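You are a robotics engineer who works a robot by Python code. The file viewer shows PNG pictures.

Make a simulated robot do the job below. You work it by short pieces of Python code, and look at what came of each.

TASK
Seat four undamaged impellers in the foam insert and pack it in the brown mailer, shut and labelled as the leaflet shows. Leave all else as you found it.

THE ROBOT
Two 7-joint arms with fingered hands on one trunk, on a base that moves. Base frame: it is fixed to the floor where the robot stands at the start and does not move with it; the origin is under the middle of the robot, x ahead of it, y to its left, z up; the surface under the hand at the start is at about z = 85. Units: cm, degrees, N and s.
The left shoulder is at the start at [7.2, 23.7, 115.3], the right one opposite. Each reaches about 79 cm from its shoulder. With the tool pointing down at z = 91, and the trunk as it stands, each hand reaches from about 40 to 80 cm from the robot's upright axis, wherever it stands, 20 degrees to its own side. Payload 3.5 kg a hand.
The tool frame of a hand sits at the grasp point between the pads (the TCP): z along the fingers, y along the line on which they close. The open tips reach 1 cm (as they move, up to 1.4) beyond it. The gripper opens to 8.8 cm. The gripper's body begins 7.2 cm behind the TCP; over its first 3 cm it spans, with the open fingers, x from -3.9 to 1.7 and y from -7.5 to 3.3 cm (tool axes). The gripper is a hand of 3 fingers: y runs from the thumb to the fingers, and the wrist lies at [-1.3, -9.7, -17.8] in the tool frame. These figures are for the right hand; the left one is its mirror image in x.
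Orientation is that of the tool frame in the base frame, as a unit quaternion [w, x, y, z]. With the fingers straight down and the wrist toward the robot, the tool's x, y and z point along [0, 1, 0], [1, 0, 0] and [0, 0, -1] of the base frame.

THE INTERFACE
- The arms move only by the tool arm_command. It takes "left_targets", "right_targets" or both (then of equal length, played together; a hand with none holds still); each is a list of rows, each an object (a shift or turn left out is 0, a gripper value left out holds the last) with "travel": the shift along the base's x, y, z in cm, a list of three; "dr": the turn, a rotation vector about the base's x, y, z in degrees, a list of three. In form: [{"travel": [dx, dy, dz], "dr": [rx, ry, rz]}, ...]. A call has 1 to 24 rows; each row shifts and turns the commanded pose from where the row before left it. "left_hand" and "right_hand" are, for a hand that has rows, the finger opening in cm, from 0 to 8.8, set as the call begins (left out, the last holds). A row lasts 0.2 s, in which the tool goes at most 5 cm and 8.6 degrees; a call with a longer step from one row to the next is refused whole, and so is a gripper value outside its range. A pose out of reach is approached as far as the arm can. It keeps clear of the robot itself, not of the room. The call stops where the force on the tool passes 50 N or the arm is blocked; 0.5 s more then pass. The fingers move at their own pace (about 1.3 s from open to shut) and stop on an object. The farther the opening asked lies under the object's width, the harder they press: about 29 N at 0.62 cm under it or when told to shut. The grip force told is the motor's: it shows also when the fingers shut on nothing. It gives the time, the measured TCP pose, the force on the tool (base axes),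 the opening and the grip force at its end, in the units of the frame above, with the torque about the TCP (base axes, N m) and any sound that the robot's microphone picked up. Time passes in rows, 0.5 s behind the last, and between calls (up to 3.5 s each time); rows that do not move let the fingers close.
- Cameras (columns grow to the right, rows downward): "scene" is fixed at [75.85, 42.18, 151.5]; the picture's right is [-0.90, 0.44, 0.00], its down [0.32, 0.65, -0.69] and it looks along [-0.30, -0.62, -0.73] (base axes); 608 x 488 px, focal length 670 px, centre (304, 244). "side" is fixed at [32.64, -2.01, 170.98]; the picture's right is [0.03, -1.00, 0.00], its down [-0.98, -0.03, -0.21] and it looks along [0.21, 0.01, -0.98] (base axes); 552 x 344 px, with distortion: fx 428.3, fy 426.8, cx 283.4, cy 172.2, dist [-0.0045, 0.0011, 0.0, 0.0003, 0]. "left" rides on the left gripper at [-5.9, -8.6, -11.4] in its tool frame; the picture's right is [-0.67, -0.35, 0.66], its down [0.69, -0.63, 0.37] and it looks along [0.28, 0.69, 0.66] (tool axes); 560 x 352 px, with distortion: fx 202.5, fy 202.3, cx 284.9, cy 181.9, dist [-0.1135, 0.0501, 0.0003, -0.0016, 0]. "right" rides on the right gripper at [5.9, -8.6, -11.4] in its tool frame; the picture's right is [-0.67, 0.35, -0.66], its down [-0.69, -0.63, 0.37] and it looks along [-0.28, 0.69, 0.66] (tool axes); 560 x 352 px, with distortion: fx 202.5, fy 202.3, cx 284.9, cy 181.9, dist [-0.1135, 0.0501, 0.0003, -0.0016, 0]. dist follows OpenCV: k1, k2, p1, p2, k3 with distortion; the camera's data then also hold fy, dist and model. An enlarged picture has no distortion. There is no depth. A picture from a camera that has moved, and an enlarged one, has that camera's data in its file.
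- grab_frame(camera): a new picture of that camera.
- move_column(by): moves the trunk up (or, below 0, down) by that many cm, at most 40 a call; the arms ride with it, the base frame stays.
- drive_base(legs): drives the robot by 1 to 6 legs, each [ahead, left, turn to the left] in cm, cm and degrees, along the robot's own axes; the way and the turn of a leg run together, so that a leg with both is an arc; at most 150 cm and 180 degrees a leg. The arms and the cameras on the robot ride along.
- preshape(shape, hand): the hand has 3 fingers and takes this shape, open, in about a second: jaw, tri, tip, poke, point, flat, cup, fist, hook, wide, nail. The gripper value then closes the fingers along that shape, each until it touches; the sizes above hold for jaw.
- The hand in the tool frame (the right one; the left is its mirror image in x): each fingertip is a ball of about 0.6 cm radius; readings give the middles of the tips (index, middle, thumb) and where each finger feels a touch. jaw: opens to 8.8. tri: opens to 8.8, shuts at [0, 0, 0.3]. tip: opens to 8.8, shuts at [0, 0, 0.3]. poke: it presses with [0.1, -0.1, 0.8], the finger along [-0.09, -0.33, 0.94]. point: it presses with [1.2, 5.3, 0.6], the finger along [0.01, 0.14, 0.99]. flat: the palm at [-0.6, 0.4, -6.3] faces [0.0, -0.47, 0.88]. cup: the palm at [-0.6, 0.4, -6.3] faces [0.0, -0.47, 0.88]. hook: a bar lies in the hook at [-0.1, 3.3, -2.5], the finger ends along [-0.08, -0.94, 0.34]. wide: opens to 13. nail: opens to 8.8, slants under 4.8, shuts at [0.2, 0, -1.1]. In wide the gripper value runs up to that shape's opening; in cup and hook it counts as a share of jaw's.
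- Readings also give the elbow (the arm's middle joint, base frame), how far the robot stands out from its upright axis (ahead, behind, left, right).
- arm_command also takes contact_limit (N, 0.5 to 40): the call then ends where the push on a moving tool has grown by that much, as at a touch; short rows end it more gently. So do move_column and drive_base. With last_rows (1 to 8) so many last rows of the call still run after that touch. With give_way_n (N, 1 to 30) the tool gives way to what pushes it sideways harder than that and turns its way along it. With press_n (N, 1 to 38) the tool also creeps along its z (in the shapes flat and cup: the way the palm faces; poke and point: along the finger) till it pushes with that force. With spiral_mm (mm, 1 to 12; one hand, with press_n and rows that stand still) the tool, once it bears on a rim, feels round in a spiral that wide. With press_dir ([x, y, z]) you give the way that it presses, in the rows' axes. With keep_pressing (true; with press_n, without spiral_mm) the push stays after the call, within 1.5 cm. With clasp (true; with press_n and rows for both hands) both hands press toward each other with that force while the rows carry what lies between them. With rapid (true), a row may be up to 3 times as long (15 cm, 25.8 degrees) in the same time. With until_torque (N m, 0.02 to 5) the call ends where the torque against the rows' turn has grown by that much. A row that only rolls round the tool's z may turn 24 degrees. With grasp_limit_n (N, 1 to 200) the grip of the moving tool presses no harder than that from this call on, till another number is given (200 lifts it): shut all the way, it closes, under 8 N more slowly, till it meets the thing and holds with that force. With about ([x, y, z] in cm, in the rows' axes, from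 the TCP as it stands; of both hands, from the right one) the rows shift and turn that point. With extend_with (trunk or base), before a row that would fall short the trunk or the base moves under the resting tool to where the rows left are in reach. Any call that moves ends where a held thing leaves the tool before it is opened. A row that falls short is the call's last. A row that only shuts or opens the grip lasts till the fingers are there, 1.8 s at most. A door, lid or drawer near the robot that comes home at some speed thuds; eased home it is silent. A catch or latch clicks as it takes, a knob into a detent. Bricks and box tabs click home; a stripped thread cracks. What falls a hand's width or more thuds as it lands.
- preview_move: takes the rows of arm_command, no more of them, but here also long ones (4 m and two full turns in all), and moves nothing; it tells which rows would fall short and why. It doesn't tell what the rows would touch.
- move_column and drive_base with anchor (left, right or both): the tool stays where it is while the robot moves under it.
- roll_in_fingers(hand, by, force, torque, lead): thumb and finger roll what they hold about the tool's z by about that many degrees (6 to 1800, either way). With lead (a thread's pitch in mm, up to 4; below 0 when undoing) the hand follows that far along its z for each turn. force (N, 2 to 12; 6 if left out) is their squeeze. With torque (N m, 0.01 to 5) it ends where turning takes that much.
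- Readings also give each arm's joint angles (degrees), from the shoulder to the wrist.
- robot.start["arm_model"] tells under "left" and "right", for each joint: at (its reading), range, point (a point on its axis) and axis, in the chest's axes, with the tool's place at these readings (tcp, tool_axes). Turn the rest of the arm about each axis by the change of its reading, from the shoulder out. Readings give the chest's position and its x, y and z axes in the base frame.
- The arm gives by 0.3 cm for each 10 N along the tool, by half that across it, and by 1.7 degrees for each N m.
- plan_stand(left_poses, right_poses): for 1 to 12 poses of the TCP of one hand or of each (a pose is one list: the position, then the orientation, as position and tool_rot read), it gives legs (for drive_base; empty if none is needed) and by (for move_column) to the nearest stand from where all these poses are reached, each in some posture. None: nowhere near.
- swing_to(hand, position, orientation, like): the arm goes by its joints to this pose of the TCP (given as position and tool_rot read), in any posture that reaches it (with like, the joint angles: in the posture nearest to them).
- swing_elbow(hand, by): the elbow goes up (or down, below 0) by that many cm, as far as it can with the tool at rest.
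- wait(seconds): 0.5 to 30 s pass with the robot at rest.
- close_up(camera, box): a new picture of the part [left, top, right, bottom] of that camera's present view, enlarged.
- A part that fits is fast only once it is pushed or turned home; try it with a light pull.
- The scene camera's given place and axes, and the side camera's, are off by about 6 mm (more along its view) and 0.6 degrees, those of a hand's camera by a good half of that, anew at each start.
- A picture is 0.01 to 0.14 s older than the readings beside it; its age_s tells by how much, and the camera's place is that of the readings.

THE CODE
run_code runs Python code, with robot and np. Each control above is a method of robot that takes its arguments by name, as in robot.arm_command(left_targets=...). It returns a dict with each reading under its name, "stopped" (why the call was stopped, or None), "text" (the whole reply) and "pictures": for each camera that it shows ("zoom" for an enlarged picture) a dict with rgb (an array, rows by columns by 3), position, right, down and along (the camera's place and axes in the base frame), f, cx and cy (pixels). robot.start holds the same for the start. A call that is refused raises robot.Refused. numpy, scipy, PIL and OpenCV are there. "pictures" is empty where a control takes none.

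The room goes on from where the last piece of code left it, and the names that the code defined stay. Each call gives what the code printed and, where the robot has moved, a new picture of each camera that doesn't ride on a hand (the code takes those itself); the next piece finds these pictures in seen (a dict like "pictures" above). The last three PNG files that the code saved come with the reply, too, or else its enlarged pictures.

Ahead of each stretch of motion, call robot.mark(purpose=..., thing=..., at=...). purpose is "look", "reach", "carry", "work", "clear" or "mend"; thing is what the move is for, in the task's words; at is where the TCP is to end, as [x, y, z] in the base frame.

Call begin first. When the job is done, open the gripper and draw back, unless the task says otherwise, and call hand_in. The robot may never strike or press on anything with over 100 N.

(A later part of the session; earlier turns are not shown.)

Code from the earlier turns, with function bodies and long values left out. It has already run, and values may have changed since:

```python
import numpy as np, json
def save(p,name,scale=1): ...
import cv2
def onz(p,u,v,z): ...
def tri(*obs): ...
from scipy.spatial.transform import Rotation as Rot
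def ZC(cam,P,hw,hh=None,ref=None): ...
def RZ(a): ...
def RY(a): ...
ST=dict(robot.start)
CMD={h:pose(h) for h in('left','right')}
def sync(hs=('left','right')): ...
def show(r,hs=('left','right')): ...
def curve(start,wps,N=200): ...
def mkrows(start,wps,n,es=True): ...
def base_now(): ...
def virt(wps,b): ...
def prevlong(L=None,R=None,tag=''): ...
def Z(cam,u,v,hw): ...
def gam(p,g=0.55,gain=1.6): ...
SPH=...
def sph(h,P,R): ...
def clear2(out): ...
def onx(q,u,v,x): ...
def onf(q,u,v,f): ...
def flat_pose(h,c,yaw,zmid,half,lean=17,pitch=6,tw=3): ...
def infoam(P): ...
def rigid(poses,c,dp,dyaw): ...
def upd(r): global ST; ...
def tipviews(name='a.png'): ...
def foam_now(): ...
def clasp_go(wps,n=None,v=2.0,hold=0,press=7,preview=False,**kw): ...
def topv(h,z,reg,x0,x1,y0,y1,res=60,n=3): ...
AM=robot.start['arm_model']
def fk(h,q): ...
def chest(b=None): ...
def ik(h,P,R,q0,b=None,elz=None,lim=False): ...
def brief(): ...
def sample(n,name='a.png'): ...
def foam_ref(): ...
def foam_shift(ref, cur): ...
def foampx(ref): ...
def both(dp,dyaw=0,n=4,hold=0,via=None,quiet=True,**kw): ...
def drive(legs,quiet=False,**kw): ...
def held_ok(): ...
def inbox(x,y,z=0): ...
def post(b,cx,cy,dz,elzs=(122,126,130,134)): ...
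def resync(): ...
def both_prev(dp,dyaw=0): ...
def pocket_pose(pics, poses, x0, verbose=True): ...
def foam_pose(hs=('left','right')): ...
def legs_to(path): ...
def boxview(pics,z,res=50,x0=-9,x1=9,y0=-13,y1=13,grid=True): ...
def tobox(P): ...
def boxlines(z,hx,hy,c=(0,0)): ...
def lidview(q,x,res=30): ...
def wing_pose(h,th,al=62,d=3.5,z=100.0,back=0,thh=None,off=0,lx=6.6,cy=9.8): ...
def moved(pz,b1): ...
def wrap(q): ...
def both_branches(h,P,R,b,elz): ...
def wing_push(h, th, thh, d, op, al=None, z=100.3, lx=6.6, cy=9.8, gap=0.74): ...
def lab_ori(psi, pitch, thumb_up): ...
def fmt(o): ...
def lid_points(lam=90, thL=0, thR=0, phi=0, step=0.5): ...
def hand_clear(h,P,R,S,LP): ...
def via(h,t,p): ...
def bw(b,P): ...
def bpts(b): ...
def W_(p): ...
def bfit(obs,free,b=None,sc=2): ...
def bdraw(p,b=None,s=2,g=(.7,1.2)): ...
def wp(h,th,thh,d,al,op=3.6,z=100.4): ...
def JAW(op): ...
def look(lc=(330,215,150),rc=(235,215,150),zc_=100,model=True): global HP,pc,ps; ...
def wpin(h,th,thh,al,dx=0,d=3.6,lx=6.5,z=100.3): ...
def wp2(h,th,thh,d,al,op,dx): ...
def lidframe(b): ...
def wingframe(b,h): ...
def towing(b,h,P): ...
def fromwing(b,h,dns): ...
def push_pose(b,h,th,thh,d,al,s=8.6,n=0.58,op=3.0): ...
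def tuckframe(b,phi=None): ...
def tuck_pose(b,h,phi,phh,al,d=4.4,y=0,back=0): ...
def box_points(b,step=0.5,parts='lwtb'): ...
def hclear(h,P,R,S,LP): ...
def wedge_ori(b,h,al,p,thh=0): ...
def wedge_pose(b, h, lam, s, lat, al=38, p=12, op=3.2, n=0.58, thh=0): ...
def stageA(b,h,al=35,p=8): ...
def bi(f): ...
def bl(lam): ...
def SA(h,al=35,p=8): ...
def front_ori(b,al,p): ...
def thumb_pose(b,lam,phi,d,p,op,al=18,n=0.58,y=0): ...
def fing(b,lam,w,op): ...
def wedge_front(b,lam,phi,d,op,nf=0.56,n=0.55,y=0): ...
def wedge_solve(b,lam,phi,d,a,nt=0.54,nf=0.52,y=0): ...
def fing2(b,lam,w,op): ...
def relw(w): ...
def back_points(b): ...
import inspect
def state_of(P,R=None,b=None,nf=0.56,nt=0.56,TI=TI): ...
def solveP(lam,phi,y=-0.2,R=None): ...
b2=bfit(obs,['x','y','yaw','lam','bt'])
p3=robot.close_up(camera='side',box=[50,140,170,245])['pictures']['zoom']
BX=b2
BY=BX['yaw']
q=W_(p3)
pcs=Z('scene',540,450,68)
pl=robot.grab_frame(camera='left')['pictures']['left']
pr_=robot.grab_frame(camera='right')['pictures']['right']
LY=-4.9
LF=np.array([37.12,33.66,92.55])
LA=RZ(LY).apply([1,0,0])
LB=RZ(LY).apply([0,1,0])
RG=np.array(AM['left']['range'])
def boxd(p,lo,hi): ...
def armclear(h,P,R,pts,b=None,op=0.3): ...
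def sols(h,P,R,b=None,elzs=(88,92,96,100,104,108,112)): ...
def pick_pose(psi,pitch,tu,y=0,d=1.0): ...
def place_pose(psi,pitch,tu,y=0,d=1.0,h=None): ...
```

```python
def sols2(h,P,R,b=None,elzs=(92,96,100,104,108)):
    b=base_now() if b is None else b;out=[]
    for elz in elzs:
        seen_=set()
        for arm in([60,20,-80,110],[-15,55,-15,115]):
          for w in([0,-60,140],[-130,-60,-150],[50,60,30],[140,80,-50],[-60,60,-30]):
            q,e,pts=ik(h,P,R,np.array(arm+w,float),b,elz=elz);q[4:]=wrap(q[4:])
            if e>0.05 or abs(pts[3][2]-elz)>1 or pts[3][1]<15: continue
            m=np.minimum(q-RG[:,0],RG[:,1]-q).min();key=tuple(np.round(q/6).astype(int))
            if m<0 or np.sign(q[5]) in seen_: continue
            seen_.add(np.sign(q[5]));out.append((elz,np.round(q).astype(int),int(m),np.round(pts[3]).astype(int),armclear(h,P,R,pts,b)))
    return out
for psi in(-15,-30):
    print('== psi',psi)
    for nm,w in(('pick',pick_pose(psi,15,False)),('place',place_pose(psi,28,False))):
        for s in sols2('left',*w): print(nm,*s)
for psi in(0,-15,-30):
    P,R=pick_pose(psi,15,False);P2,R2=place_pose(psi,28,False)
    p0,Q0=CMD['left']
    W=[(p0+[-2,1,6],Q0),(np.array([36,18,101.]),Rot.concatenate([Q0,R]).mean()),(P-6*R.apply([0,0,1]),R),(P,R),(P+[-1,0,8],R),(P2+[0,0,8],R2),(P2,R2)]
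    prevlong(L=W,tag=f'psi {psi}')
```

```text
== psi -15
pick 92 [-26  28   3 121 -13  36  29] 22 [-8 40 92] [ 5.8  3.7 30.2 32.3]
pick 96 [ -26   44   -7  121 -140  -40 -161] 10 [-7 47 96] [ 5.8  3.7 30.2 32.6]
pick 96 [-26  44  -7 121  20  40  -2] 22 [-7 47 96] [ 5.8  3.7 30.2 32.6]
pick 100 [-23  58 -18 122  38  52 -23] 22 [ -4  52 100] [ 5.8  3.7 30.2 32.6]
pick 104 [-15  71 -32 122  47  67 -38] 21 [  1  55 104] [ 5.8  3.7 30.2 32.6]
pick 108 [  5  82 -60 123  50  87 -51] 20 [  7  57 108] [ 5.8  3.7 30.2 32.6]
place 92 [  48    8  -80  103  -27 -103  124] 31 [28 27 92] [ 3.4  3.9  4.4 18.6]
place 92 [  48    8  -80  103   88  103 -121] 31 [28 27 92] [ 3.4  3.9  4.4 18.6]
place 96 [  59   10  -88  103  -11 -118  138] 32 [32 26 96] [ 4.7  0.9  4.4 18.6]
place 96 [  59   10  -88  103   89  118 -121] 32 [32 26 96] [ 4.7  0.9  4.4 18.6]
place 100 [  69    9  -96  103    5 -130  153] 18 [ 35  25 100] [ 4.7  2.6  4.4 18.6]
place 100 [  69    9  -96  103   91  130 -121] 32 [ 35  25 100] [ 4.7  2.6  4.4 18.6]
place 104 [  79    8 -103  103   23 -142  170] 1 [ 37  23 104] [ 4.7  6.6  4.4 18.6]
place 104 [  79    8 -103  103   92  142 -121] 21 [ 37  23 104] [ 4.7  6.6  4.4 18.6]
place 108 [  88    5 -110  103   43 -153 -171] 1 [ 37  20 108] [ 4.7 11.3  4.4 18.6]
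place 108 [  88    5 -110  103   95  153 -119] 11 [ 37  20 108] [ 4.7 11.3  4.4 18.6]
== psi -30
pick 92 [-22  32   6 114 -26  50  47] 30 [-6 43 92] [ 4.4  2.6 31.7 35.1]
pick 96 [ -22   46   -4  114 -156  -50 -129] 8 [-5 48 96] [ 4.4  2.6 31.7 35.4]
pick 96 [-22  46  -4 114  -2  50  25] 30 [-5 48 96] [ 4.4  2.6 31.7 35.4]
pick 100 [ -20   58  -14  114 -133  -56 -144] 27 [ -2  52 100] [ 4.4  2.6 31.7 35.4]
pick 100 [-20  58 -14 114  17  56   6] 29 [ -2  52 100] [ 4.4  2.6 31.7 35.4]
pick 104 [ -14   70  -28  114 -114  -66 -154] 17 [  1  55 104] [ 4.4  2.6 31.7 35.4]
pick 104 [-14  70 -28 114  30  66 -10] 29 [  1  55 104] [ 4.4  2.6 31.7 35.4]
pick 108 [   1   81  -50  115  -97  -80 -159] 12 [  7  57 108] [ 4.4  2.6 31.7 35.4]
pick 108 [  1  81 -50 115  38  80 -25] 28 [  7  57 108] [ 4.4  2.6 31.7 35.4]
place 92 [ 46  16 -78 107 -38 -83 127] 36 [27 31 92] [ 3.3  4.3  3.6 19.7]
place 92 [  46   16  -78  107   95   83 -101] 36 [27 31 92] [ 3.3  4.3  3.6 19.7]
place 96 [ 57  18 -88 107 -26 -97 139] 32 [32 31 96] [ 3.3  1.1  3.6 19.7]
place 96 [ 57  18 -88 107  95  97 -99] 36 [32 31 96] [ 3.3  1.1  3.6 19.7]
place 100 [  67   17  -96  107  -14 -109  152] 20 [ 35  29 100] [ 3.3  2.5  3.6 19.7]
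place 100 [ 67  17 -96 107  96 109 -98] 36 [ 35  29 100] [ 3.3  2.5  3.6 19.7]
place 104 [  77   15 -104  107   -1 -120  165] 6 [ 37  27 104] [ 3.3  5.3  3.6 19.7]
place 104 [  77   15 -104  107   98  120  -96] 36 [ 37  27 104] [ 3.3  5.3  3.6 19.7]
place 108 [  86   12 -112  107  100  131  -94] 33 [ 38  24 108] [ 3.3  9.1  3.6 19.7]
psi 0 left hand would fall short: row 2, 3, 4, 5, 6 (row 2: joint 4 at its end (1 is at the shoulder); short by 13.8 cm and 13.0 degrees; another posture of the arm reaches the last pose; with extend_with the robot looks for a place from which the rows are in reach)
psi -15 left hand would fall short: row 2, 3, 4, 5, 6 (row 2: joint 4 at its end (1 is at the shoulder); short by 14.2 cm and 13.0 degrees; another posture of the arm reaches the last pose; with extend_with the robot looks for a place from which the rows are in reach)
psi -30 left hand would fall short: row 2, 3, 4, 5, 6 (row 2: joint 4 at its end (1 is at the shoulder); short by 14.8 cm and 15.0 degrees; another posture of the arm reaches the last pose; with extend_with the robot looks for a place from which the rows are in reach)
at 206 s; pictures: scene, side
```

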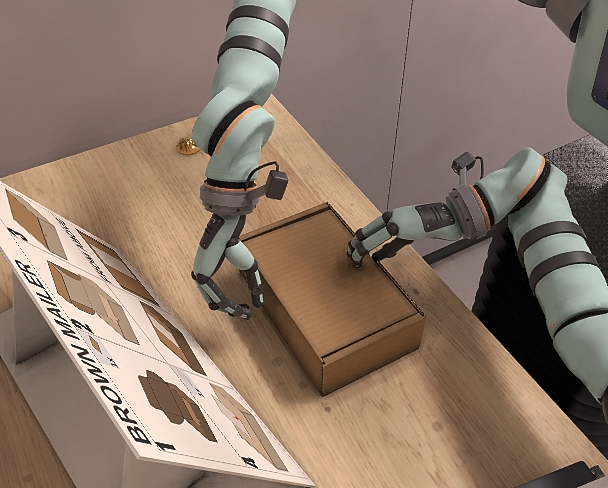

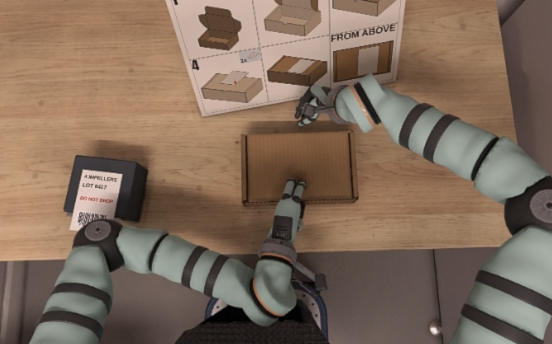

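```python
print([k for k in robot.start.keys()])
print(robot.start['text'][:3000])
print({k:v for k,v in ST.items() if 'col' in k or 'trunk' in k or 'chest' in k})
P,R=pick_pose(-25,15,False);P2,R2=place_pose(-25,28,False)
def pq(P,R): q=R.as_quat();return [float(x) for x in P]+[float(q[3]),float(q[0]),float(q[1]),float(q[2])]
print(robot.plan_stand(left_poses=[pq(P,R),pq(P+[-1,0,8],R),pq(np.array([38,20,101.]),R),pq(P2,R2)])['text'])
print(robot.plan_stand(left_poses=[pq(np.array([50,25,190.]),RY(-80)*R)])['text'])
```

```text
['stopped', 'text', 'time', 'left_position', 'left_tool_rot', 'left_wrist_force', 'left_ft_torque', 'left_opening', 'left_grip_force', 'left_shape', 'left_fingertips', 'left_joint angles', 'left_elbow', 'right_position', 'right_tool_rot', 'right_wrist_force', 'right_ft_torque', 'right_opening', 'right_grip_force', 'right_shape', 'right_fingertips', 'right_joint angles', 'right_elbow', 'trunk travel left (down, up)', 'robot x, y, heading', 'stands out', 'chest position', 'chest axes', 'pictures', 'arm_model']
time: 0.0
left_position: [44.59, 17.62, 101.93]
left_tool_rot: [0.0, 0.706, 0.708, -0.001]
left_wrist_force: [0.0, 0.4, -0.3]
left_ft_torque: [0.01, -0.02, 0.0]
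left_opening: 8.77
left_grip_force: 0.1
left_shape: jaw
left_fingertips: [[-0.55, 4.93, 0.18], [0.94, 4.94, 0.29], [-0.04, -4.96, 0.07]]
left_joint angles: [68.1, 66.6, -42.9, 134.4, 98.0, -117.0, 114.4]
left_elbow: [27.41, 46.42, 113.01]
right_position: [46.19, -19.91, 106.54]
right_tool_rot: [0.0, 0.707, 0.707, -0.001]
right_wrist_force: [0.0, -0.4, -0.1]
right_ft_torque: [0.01, -0.01, -0.01]
right_opening: 8.72
right_grip_force: 0.1
right_shape: jaw
right_fingertips: [[0.53, 4.94, 0.23], [-0.84, 4.98, 0.28], [0.01, -4.97, 0.04]]
right_joint angles: [84.2, 77.5, -54.2, 129.7, -141.6, 102.7, -139.4]
right_elbow: [25.6, -47.46, 120.51]
trunk travel left (down, up): [-22.5, 23.0]
robot x, y, heading: [-0.21, -0.07, 0.0]
stands out: [52.6, 23.0, 52.9, 53.6]
chest position: [1.53, 0.01, 114.84]
chest axes: [[0.9898, 0.0, -0.1427], [0.0, 1.0, 0.0001], [0.1427, -0.0001, 0.9898]]
{'trunk travel left (down, up)': [-23.0, 22.4], 'chest position': [4.66, 3.2, 115.3], 'chest axes': [[0.9891, 0.0547, -0.1368], [-0.0552, 0.9985, 0.0007], [0.1366, 0.0069, 0.9906]]}
legs: []
by: 0.0
legs: [[7.5, 7.5, 0.0], [0.0, 0.0, -15.0]]
by: 20.0
at 206 s; pictures: scene, side
```

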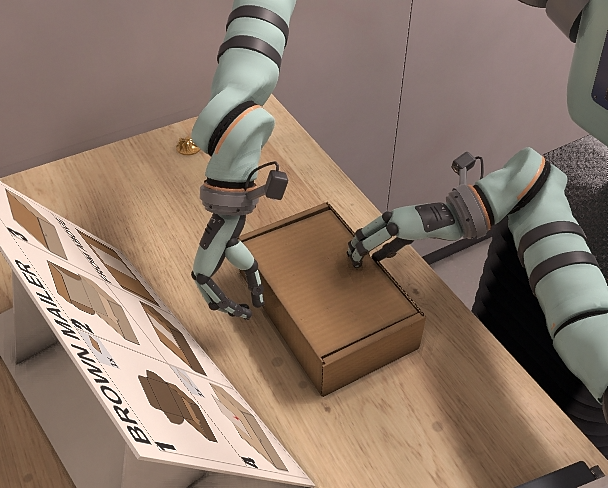

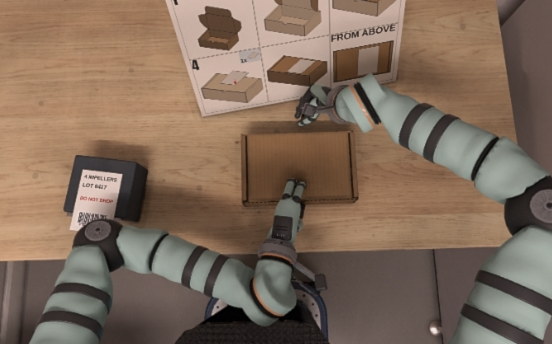

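```python
def sols3(h,P,R,dz,elzs,b=None):
    b=base_now() if b is None else b;out=[];D=np.array([0,0,dz])
    for elz in elzs:
        seen_=set()
        for arm in([50,10,-70,90],[-15,35,-15,90]):
          for w in([0,-60,140],[-130,-60,-150],[50,60,30],[100,80,-90],[-60,60,-30],[-60,-60,100]):
            q,e,pts=ik(h,P-D,R,np.array(arm+w,float),b,elz=elz-dz);q[4:]=wrap(q[4:]);pts=pts+D
            if e>0.05 or abs(pts[3][2]-elz)>1 or pts[3][1]<15: continue
            m=np.minimum(q-RG[:,0],RG[:,1]-q).min()
            if m<0 or np.sign(q[5]) in seen_: continue
            seen_.add(np.sign(q[5]));out.append((elz,np.round(q).astype(int),int(m),np.round(pts[3]).astype(int),armclear(h,P,R,pts,b)))
          if len(seen_)==2: break
    return out
for psi in(-20,):
    P,R=pick_pose(psi,15,False);P2,R2=place_pose(psi,28,False)
    for nm,w in(('pre',(P-6*R.apply([0,0,1]),R)),('pick',(P,R)),('mid',(np.array([40,16,100.]),Rot.concatenate([R,R2]).mean())),('place',(P2,R2))):
        for s in sols3('left',*w,12,(100,104,108,112)): print(nm,*s)
```

```text
pre 100 [-23   6  21  97 -58  78  41] 28 [ -7  30 100] [10.2  8.9 35.5 23.7]
pre 104 [-27  28   0  97 -23  68  19] 39 [ -9  40 104] [10.2  8.9 35.5 33.1]
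pre 108 [ -24   46  -18   97 -137  -72 -144] 27 [ -6  47 108] [10.2  8.9 35.5 33.1]
pre 108 [-24  46 -18  97   3  72  -4] 42 [ -6  47 108] [10.2  8.9 35.5 33.1]
pre 112 [ -12   63  -43   98 -108  -86 -157] 14 [  0  53 112] [10.2  8.9 35.5 33.1]
pre 112 [-12  63 -43  98  22  86 -28] 45 [  0  53 112] [10.2  8.9 35.5 33.1]
pick 100 [-18  17   5  93 -38  65  29] 39 [ -4  36 100] [ 5.4  3.4 30.9 28. ]
pick 104 [ -16   38  -17   93 -146  -64 -144] 17 [ -3  45 104] [ 5.4  3.4 30.9 33.4]
pick 104 [-16  38 -17  93  -1  64   2] 50 [ -3  45 104] [ 5.4  3.4 30.9 33.4]
pick 108 [  -6   54  -40   93 -115  -76 -159] 13 [  2  51 108] [ 5.4  3.4 30.9 33.4]
pick 108 [ -6  54 -40  93  23  76 -22] 50 [  2  51 108] [ 5.4  3.4 30.9 33.4]
pick 112 [ 16  65 -76  94  36  99 -44] 49 [ 11  54 112] [ 5.4  3.4 30.9 33.4]
pick 112 [  16   65  -76   94  -84  -99 -163] 9 [ 11  54 112] [ 5.4  3.4 30.9 33.4]
mid 100 [ -18   20  -28  121 -145  -22  168] 4 [ -5  35 100] [11.6  9.4 17.3 21.1]
mid 100 [-18  19 -27 121  22  21 -21] 22 [ -5  35 100] [11.6  9.4 17.3 21.1]
mid 104 [  5  46 -56 122 -85 -58 141] 21 [  7  47 104] [11.6  9.4 17.3 21.7]
mid 104 [  5  46 -56 122  64  58 -70] 21 [  7  47 104] [11.6  9.4 17.3 21.7]
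mid 108 [ 26  53 -81 123 -65 -85 148] 21 [ 16  49 108] [11.6  9.4 17.3 21.7]
mid 108 [ 26  53 -81 123  66  85 -81] 21 [ 16  49 108] [11.6  9.4 17.3 21.7]
mid 112 [  48   52 -107  123  -45 -112  161] 10 [ 25  48 112] [11.6  9.4 17.3 21.7]
mid 112 [  48   52 -107  123   62  112  -92] 21 [ 25  48 112] [11.6  9.4 17.3 21.7]
place 100 [ 35   6 -79  82 -54 -84 137] 29 [ 22  27 100] [ 4.6 11.5  4.2 17.8]
place 100 [ 35   6 -79  82  78  84 -91] 29 [ 22  27 100] [ 4.6 11.5  4.2 17.8]
place 104 [  50    7  -95   82  -29 -104  152] 20 [ 28  26 104] [ 4.6  9.4  4.2 18.8]
place 104 [ 50   7 -95  82  86 104 -93] 29 [ 28  26 104] [ 4.6  9.4  4.2 18.8]
place 108 [  62    4 -108   82   -6 -120  168] 4 [ 32  24 108] [ 4.6 11.   4.2 18.8]
place 108 [  62    4 -108   82   92  120  -94] 27 [ 32  24 108] [ 4.6 11.   4.2 18.8]
place 112 [  73   -1 -120   82  100  133  -92] 22 [ 34  20 112] [ 4.6 14.5  4.2 18.8]
at 206 s; pictures: none, as the robot has not moved
```

```python
robot.mark(purpose='clear',thing='mailer lid',at=[float(x) for x in CMD['left'][0]+[0,0,12]])
r=upd(robot.move_column(by=2));show(r);sync()
print(ST.get('left_touch'))
look()
```

```text
t 207.1 stopped: None
  left [45.04 -4.69 93.36] err [0.21 0.11 1.91] [-0.2  -0.24 -0.1 ] F [0.0, 0.5, 0.5] T [0.0, -0.02, 0.01] open 2.99 grip 0.1
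  right [60.6  -4.51 92.67] err [-0.03  0.06  1.77] [ 0.24 -0.1   0.12] F [-0.7, 0.1, 0.0] T [-0.05, 0.03, 0.02] open 0.5 grip 0.1
    left_fingertips: [[-0.44, 2.16, 0.34], [0.89, 2.11, 0.33], [-0.01, -2.15, 0.27]]
    left_joint angles: [65.9, 15.4, -83.5, 115.8, 28.4, -122.6, 148.8]
    left_elbow: [34.36, 28.54, 102.25]
    right_fingertips: [[0.49, 0.74, 0.41], [-0.8, 0.73, 0.31], [0.03, -0.9, 0.21]]
    right_joint angles: [86.9, 54.2, -88.7, 85.9, -97.9, 49.0, -131.8]
    right_elbow: [37.97, -33.9, 119.2]
    robot x, y, heading: [3.79, 3.36, 3.4]
    chest position: [4.11, 3.15, 117.26]
    stops so far: 3
None
at 207 s; pictures: scene, side, a.png, b.png, c.png
```

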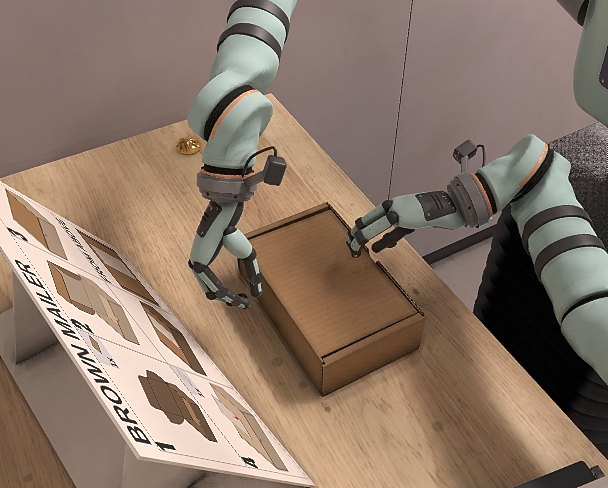

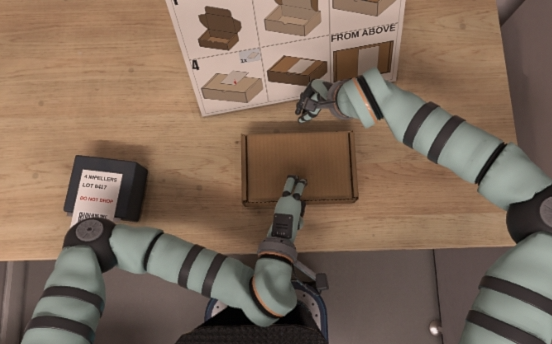

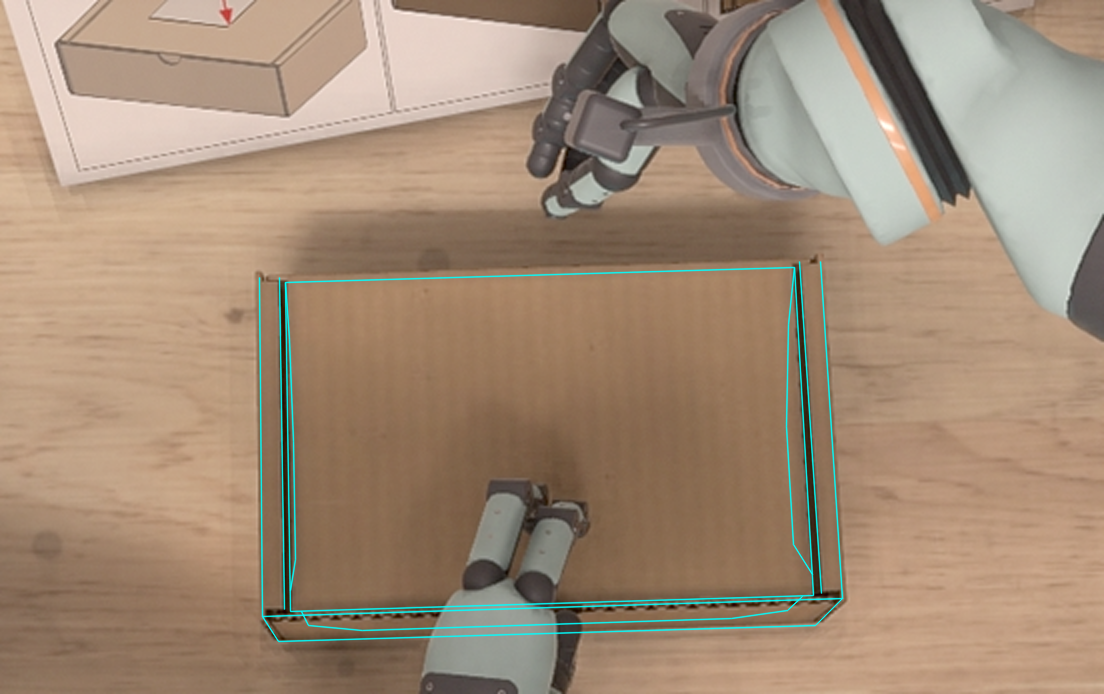

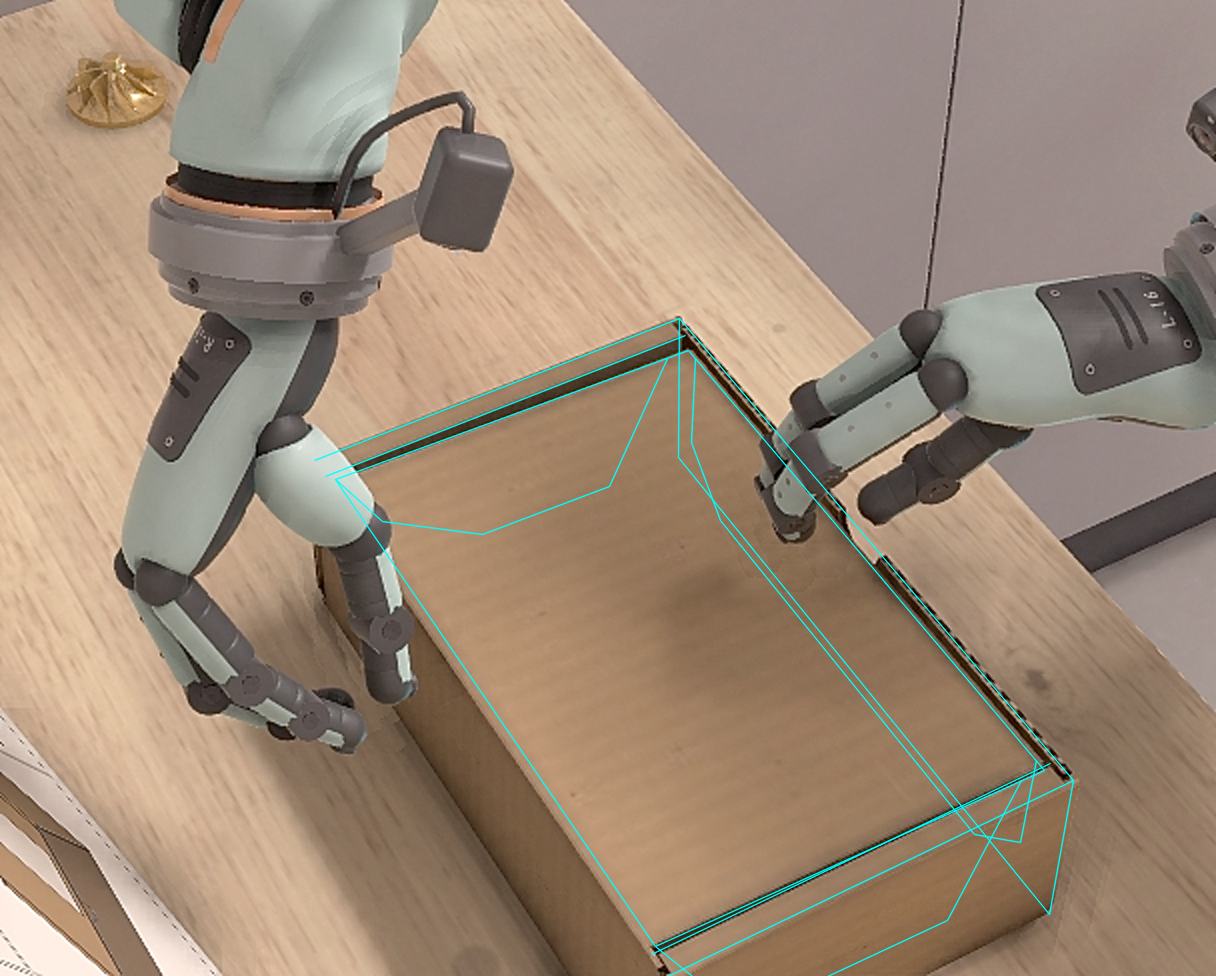

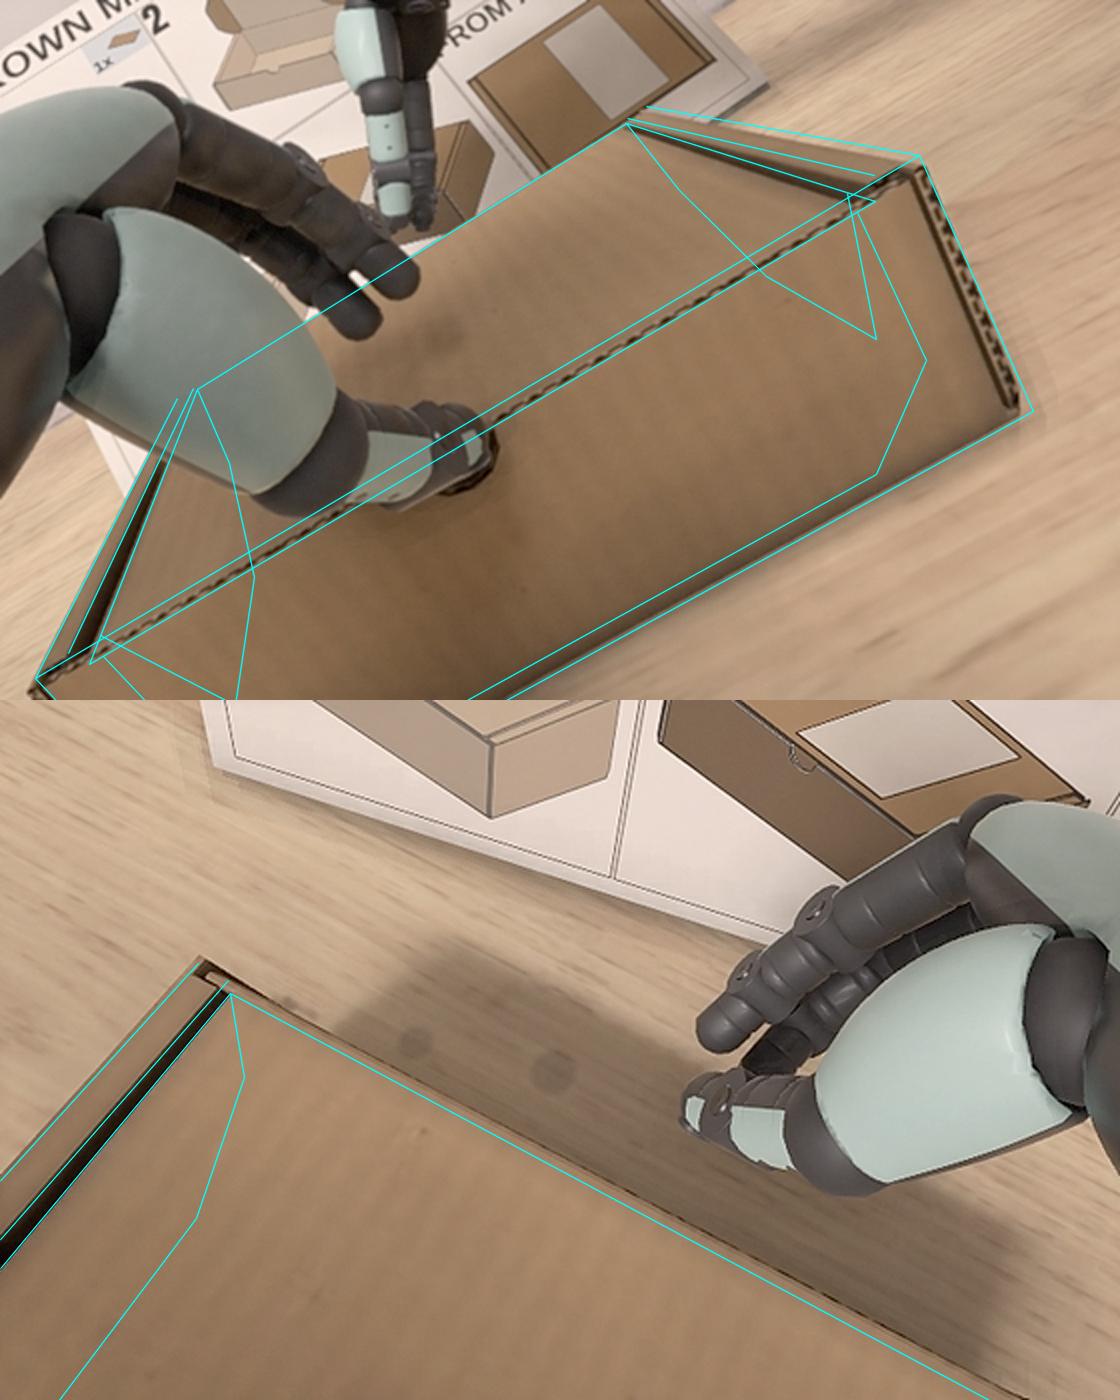

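```python
r=upd(robot.move_column(by=10));show(r);sync();resync()
PSI=-20
P,R=pick_pose(PSI,15,False)
PRE=(P-6*R.apply([0,0,1])+[0,0,0.5],R)
q0=np.array(ST['left_joint angles'])
for s in sols3('left',*PRE,0,(106,110,114)): print(*s)
C,A=chest()
def swingsim(q0,q1,h='left',op=3):
    for u in np.linspace(0,1,11):
        q=q0+(q1-q0)*u;p,Rr,pts=fk(h,q);p=A.apply(p)+C;Rr=A*Rr;pts=A.apply(pts)+C
        print(round(u,1),np.round(p,1),'z',np.round(Rr.apply([0,0,1]),2),'el',np.round(pts[3]),armclear(h,p,Rr,pts))
q1=ik('left',*PRE,np.array([-15,55,-30,95,15,80,-15.]),elz=110)[0];print(np.round(q1))
swingsim(q0,q1)
ps=ZC('side',LF+4*LA,45);save(cv2.resize(ps['rgb'],None,fx=2,fy=2,interpolation=cv2.INTER_CUBIC),'a.png')
```

```text
t 208.9 stopped: None
  left [ 44.83  -4.85 103.38] err [-0.21 -0.16 10.02] [ 0.04  0.32 -0.12] F [0.9, -0.3, 0.0] T [-0.03, 0.03, 0.01] open 3.01 grip 0.0
  right [ 60.52  -4.56 102.74] err [-0.08 -0.05 10.07] [ 0.15 -0.   -0.03] F [-0.2, 0.5, 0.2] T [-0.02, 0.0, 0.02] open 0.5 grip 0.0
    left_fingertips: [[-0.44, 2.16, 0.34], [0.89, 2.11, 0.33], [-0.01, -2.15, 0.27]]
    left_joint angles: [16.1, -6.0, -51.1, 110.3, -16.7, -80.1, 80.6]
    left_elbow: [13.21, 22.02, 99.34]
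    right_fingertips: [[0.49, 0.74, 0.41], [-0.8, 0.73, 0.31], [0.03, -0.9, 0.21]]
    right_joint angles: [79.2, 48.2, -83.4, 76.4, -97.7, 53.2, -139.9]
    right_elbow: [36.08, -32.37, 127.64]
    robot x, y, heading: [3.79, 3.36, 3.4]
    chest position: [1.43, 2.89, 127.54]
    stops so far: 3
resync left [0.03 0.08 0.13]
resync right [ 0.15 -0.04  0.02]
106 [ -25   40  -14   94 -148  -66 -138] 16 [ -8  45 106] [10.7  9.  35.5 33.1]
106 [-25  40 -14  94  -4  66   6] 40 [ -8  45 106] [10.7  9.  35.5 33.1]
110 [ -18   56  -34   95 -119  -76 -153] 19 [ -4  51 110] [10.7  9.  35.5 33.1]
110 [-18  56 -34  95  18  76 -16] 48 [ -4  51 110] [10.7  9.  35.5 33.1]
114 [   2   68  -68   96  -90  -96 -159] 12 [  4  54 114] [10.7  9.  35.5 33.1]
114 [  2  68 -68  96  32  96 -37] 48 [  4  54 114] [10.7  9.  35.5 33.1]
[-18.  56. -34.  95.  18.  76. -16.]
0.0 [ 44.6  -5.  103.6] z [ 0.54 -0.28 -0.8 ] el [13. 22. 99.] [19.1 20.  15.8 13. ]
0.1 [44.4 -4.4 98.8] z [ 0.48 -0.34 -0.81] el [11. 25. 98.] [17.4 18.6 11.2 14.6]
0.2 [43.5 -2.9 94.7] z [ 0.43 -0.41 -0.81] el [10. 28. 98.] [13.3 16.6  7.4 16.5]
0.3 [42.2 -0.7 91.5] z [ 0.41 -0.47 -0.78] el [ 8. 32. 98.] [ 9.9 13.8  4.8 18.2]
0.4 [40.8  2.4 89.3] z [ 0.41 -0.53 -0.74] el [ 6. 35. 98.] [ 6.9 10.1  4.  20.4]
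0.5 [39.3  6.2 88. ] z [ 0.44 -0.58 -0.69] el [ 4. 38. 99.] [ 4.9  7.8  6.4 20.3]
0.6 [38.  10.9 87.7] z [ 0.49 -0.61 -0.62] el [  2.  41. 101.] [ 4.   6.1 10.8 20.9]
0.7 [36.7 16.3 88.3] z [ 0.57 -0.62 -0.54] el [  0.  44. 103.] [ 4.5  4.1 16.3 22.7]
0.8 [35.5 22.4 89.6] z [ 0.67 -0.59 -0.45] el [ -1.  46. 105.] [ 5.8  4.  22.3 25.5]
0.9 [34.3 29.  91.7] z [ 0.78 -0.52 -0.35] el [ -3.  49. 107.] [ 7.8  6.3 28.8 29. ]
1.0 [32.9 36.1 94.5] z [ 0.88 -0.42 -0.24] el [ -4.  51. 110.] [10.7  9.  35.5 33.1]
at 209 s; pictures: scene, side, a.png
```

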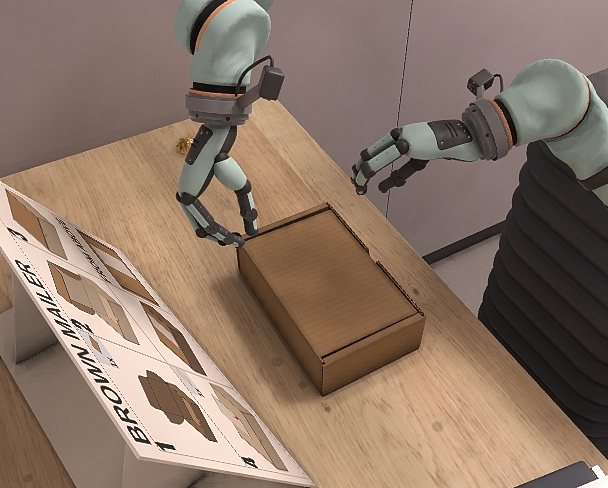

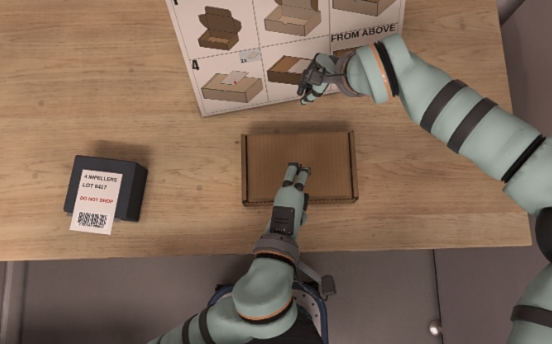

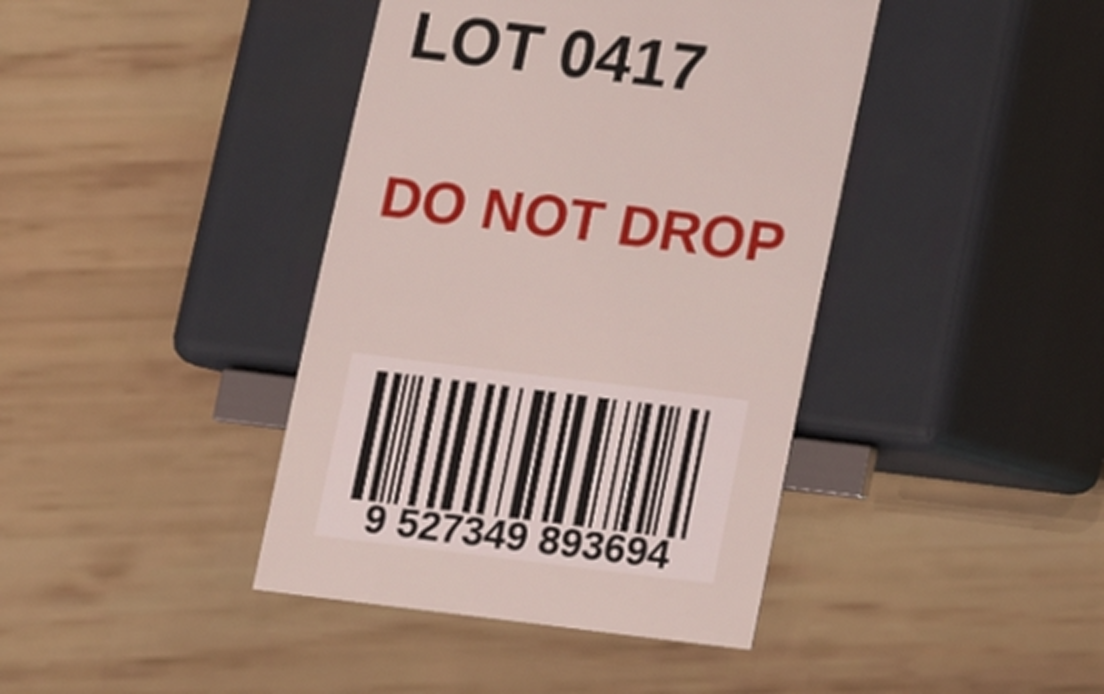

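```python
q=W_(ps)
nL,nR=onz(q,253/2,589/2,92.55),onz(q,751/2,649/2,92.55);print(nL,nR,np.linalg.norm(nL-nR),np.degrees(np.arctan2(-(nL-nR)[0],(nL-nR)[1])),onz(q,213/2,418/2,92.5),onz(q,866/2,497/2,92.5))
LF=(nL+nR)/2
p0,Q0=CMD['left']
for psi in(-10,-20,-30):
    P,R=pick_pose(psi,15,False);P2,R2=place_pose(psi,28,False);Rm=Rot.concatenate([R,R2]).mean()
    W=[(np.array([36,16,101.]),Rot.concatenate([Q0,R]).mean()),(P-6*R.apply([0,0,1]),R),(P,R),(P+[0,0,7],R),(np.array([41,16,100.5]),Rm),(P2+[0,0,6],R2),(P2,R2)]
    prevlong(L=W,tag=f'psi {psi}')
# joint path by own ik
def track(h,W,q0,n=14):
    f,g,L=curve(CMD[h],W);q=np.array(q0,float)
    for s in np.linspace(0,L,n):
        P_,R_=f(s),g(min(s,L));q,e,pts=ik(h,P_,R_,q);print(np.round(P_,1),np.round(q).astype(int),e,np.round(pts[3]),armclear(h,P_,R_,pts))
    return q
P,R=pick_pose(-20,15,False);P2,R2=place_pose(-20,28,False);Rm=Rot.concatenate([R,R2]).mean()
W=[(np.array([36,16,101.]),Rot.concatenate([Q0,R]).mean()),(P-6*R.apply([0,0,1]),R),(P,R),(P+[0,0,7],R),(np.array([41,16,100.5]),Rm),(P2+[0,0,6],R2),(P2,R2)]
track('left',W,ST['left_joint angles'],30)
```

```text
[37.47 37.52 92.55] [36.78 29.97 92.55] 7.580692818923752 -5.2460149392399735 [40.01 38.48 92.5 ] [39.08 28.51 92.5 ]
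psi -10 left hand would fall short: row 2, 3, 4 (row 2: joint 7 at its end (1 is at the shoulder); short by 4.7 cm and 5.0 degrees; another posture of the arm reaches the last pose; with extend_with the robot looks for a place from which the rows are in reach)
psi -20 left hand would fall short: row 2, 3, 4, 5 (row 2: joint 7 at its end (1 is at the shoulder); short by 9.0 cm and 10.0 degrees; another posture of the arm reaches the last pose; with extend_with the robot looks for a place from which the rows are in reach)
psi -30 left hand would fall short: row 2, 3, 4, 5 (row 2: joint 7 at its end (1 is at the shoulder); short by 12.9 cm and 13.0 degrees; another posture of the arm reaches the last pose; with extend_with the robot looks for a place from which the rows are in reach)
[ 44.9  -4.8 103.5] [ 16  -6 -51 110 -16 -80  80] 0.0 [13. 22. 99.] [19.1 19.9 15.8 13.2]
[ 43.   -1.5 103.4] [ 13   2 -53 118 -18 -77  81] 0.0 [11. 26. 98.] [19.6 19.9 15.9 13.8]
[ 41.4   1.8 103.2] [  9  10 -54 124 -21 -73  82] 0.0 [ 9. 30. 98.] [20.4 20.1 16.  14.2]
[ 39.8   5.  102.8] [  6  18 -54 129 -26 -68  85] 0.0 [ 7. 34. 98.] [20.  20.5 16.2 14.2]
[ 38.4   8.3 102.3] [  2  26 -54 133 -33 -61  90] 0.0 [  5.  38. 100.] [19.2 18.7 16.9 14.6]
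[ 37.2  11.6 101.8] [ -2  34 -52 134 -43 -54  97] 0.0 [  3.  42. 101.] [18.5 16.5 18.2 16. ]
[ 36.2  15.  101.2] [ -7  41 -49 134 -55 -47 108] 0.0 [  0.  45. 104.] [17.7 14.2 19.9 17.4]
[ 35.5  18.5 100.5] [-10  49 -47 132 -70 -45 126] 0.0 [ -1.  48. 106.] [16.8 12.3 22.  18.9]
[34.7 22.8 99.5] [-11  57 -47 128 -84 -50 148] 0.0 [ -1.  51. 110.] [15.7 11.  24.8 21.6]
[34.1 27.3 98.2] [-12  63 -47 121 -94 -58 167] 0.0 [ -1.  53. 112.] [14.4 10.3 28.1 24.9]
[33.5 31.3 96.8] [ -12   66  -47  112 -100  -67  183] 0.0 [ -1.  53. 113.] [13.1  9.7 31.4 28.4]
[33.1 34.5 95.5] [ -12   65  -47  104 -104  -75  194] 0.0 [ -1.  53. 113.] [11.9  9.3 34.1 31.3]
[32.9 36.1 94.3] [ -11   63  -47   96 -106  -82  202] 0.0 [ -1.  53. 112.] [10.6  9.  35.5 33. ]
[34.9 35.2 93.2] [  -7   59  -49   91 -107  -82  203] 0.0 [  1.  52. 110.] [ 8.4  6.7 33.8 33.2]
[38.1 33.7 92.6] [  -2   55  -50   88 -108  -78  201] 0.0 [  3.  51. 109.] [ 5.4  3.4 31.  33.5]
[38.1 33.7 96.3] [  -4   61  -48   98 -106  -74  196] 0.0 [  2.  52. 111.] [ 8.2  5.3 31.3 33.5]
[38.1 33.6 99.6] [  -5   65  -45  105 -103  -71  192] 0.0 [  2.  54. 113.] [10.6  8.  31.4 33.5]
[38.3 32.2 99.9] [  -5   65  -45  109 -101  -67  187] 0.0 [  2.  53. 113.] [11.1  8.3 30.  32.2]
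[ 38.9  28.7 100.2] [ -4  61 -47 113 -98 -62 177] 0.0 [  2.  53. 111.] [11.3  8.4 27.1 29.5]
[ 39.6  24.3 100.4] [ -2  55 -48 116 -95 -57 164] 0.0 [  3.  51. 109.] [11.3  8.4 23.4 26.5]
[ 40.3  19.6 100.5] [  0  48 -50 117 -90 -52 151] 0.0 [  4.  48. 106.] [11.3  8.2 19.9 24. ]
[ 41.1  15.6 100.5] [  2  41 -52 117 -85 -50 140] 0.0 [  5.  45. 103.] [11.2  9.1 16.8 22.2]
[ 42.   11.6 100.5] [  5  33 -54 115 -81 -50 131] 0.0 [  6.  42. 101.] [11.  11.2 14.  19.9]
[ 43.1   7.  100.4] [  7  25 -56 111 -78 -50 124] 0.0 [  8.  38. 100.] [10.7 13.6 11.6 18.1]
[ 44.2   2.4 100.3] [ 10  16 -57 105 -75 -51 119] 0.0 [10. 33. 98.] [10.3 15.6 10.5 16.7]
[ 45.3  -1.7 100.2] [ 12   9 -58  99 -74 -52 116] 0.0 [11. 29. 98.] [10.  16.8 10.2 15.3]
[ 46.1  -4.8 100. ] [ 14   3 -58  93 -74 -53 116] 0.0 [12. 26. 98.] [ 9.9 17.5  9.8 14.4]
[46.6 -6.4 99.8] [ 15  -1 -58  89 -74 -54 115] 0.0 [12. 24. 99.] [ 9.8 18.1  9.6 13.6]
[46.6 -6.5 98.2] [ 15  -1 -58  86 -76 -55 119] 0.0 [12. 24. 99.] [ 8.5 18.1  8.1 13.5]
[46.6 -6.5 93.7] [ 17  -2 -61  76 -82 -59 132] 0.0 [13. 24. 99.] [ 4.6 17.6  4.2 13.6]
at 209 s; pictures: scene, side
```

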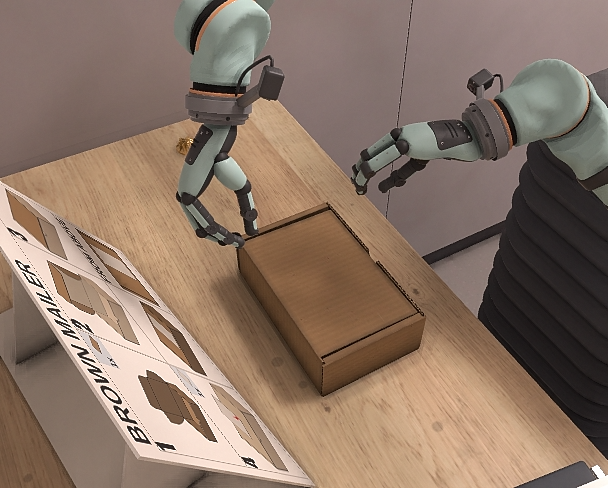

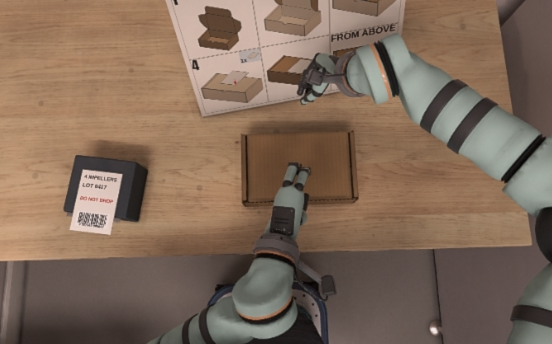

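```python
LY=-5.1;LA=RZ(LY).apply([1,0,0]);LB=RZ(LY).apply([0,1,0])
P,R=pick_pose(PSI,15,False);PRE=(P-6*R.apply([0,0,1])+[0,0,0.3],R)
from scipy.spatial.transform import Slerp
SL=Slerp([0,1],Rot.concatenate([Q0,R]))
q1=ik('left',*PRE,np.array([-15,55,-30,95,15,80,-15.]),elz=109)[0];print(np.round(q1))
for MID in((np.array([37,13,104.]),SL(0.5)),(np.array([35,18,104.]),SL(0.7))):
    prevlong(L=[MID])
    qm=track('left',[MID],ST['left_joint angles'],4)
    swingsim(qm,q1)
```

```text
[-20.  52. -29.  94.  13.  73. -10.]
 every row is in reach
[ 44.9  -4.8 103.5] [ 16  -6 -51 110 -16 -80  80] 0.0 [13. 22. 99.] [19.1 19.9 15.8 13.2]
[ 42.2   1.2 103.7] [ 11   8 -53 123 -21 -73  82] 0.0 [10. 29. 98.] [20.  19.6 16.1 14.7]
[ 39.6   7.1 103.8] [  5  23 -53 132 -30 -63  87] 0.0 [ 7. 37. 99.] [20.3 19.9 17.3 14.9]
[ 37.  13. 104.] [ -3  38 -50 137 -47 -50 100] 0.0 [  2.  44. 102.] [19.8 17.1 20.4 17.1]
0.0 [ 37.  13. 104.] z [ 0.76 -0.34 -0.56] el [  2.  44. 102.] [19.8 17.1 20.4 17.1]
0.1 [36.2 12.1 99.3] z [ 0.65 -0.39 -0.65] el [  1.  44. 103.] [16.8 14.5 17.4 17. ]
0.2 [34.9 11.8 95.4] z [ 0.55 -0.43 -0.71] el [  1.  45. 103.] [13.5 12.5 15.8 17.1]
0.3 [33.5 12.2 92.6] z [ 0.47 -0.48 -0.74] el [ -0.  46. 104.] [11.1 11.  15.6 17.6]
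0.4 [32.2 13.1 90.9] z [ 0.42 -0.54 -0.73] el [ -1.  46. 105.] [ 9.5  9.7 16.4 18.6]
0.5 [31.4 14.7 90. ] z [ 0.41 -0.6  -0.69] el [ -2.  47. 105.] [ 8.7  8.6 17.9 20.1]
0.6 [31.2 17.  90. ] z [ 0.44 -0.64 -0.63] el [ -2.  47. 106.] [ 8.4  7.5 20.  22. ]
0.7 [31.4 20.2 90.6] z [ 0.51 -0.66 -0.54] el [ -3.  48. 107.] [ 8.5  7.  22.8 24.2]
0.8 [32.  24.5 91.6] z [ 0.62 -0.64 -0.45] el [ -4.  48. 107.] [ 8.8  7.3 26.3 26.8]
0.9 [32.6 29.8 92.8] z [ 0.75 -0.56 -0.35] el [ -4.  49. 108.] [ 9.5  7.9 30.5 29.8]
1.0 [32.9 36.2 94.3] z [ 0.87 -0.42 -0.24] el [ -5.  49. 109.] [10.5  8.9 35.6 33.3]
 every row is in reach
[ 44.9  -4.8 103.5] [ 16  -6 -51 110 -16 -80  80] 0.0 [13. 22. 99.] [19.1 19.9 15.8 13.2]
[ 41.6   2.8 103.7] [  9  13 -54 126 -24 -70  83] 0.0 [ 9. 32. 98.] [20.4 19.8 16.2 14.9]
[ 38.3  10.4 103.8] [  1  32 -52 134 -42 -54  95] 0.0 [  4.  41. 101.] [19.5 17.7 18.6 16. ]
[ 35.  18. 104.] [ -6  53 -52 135 -73 -51 131] 0.0 [  1.  50. 108.] [19.  15.1 23.8 18.5]
0.0 [ 35.  18. 104.] z [ 0.82 -0.37 -0.44] el [  1.  50. 108.] [19.  15.2 23.8 18.5]
0.1 [34.7 17.9 97.7] z [ 0.69 -0.36 -0.63] el [  0.  50. 108.] [15.4 11.1 20.7 19.1]
0.2 [33.4 18.  92.7] z [ 0.56 -0.36 -0.75] el [ -0.  50. 108.] [11.5  8.6 19.3 19.6]
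0.3 [31.6 18.1 89.1] z [ 0.43 -0.39 -0.81] el [ -1.  50. 108.] [ 8.8  7.7 19.3 20.3]
0.4 [29.9 18.4 87.1] z [ 0.35 -0.44 -0.83] el [ -1.  50. 108.] [ 7.6  7.9 20.1 21.2]
0.5 [28.8 18.8 86.5] z [ 0.31 -0.52 -0.8 ] el [ -2.  50. 108.] [ 7.3  8.2 21.3 22.5]
0.6 [28.5 19.9 87.1] z [ 0.33 -0.6  -0.73] el [ -3.  50. 108.] [ 7.6  8.2 22.8 24.1]
0.7 [29.1 21.9 88.5] z [ 0.41 -0.66 -0.63] el [ -3.  50. 108.] [ 8.1  8.2 24.7 25.8]
0.8 [30.4 25.1 90.3] z [ 0.54 -0.66 -0.51] el [ -4.  50. 109.] [ 8.8  8.2 27.4 27.8]
0.9 [31.9 29.9 92.4] z [ 0.71 -0.59 -0.38] el [ -4.  49. 109.] [ 9.6  8.3 31.  30.2]
1.0 [32.9 36.2 94.3] z [ 0.87 -0.42 -0.24] el [ -5.  49. 109.] [10.5  8.9 35.6 33.3]
at 209 s; pictures: scene, side
```

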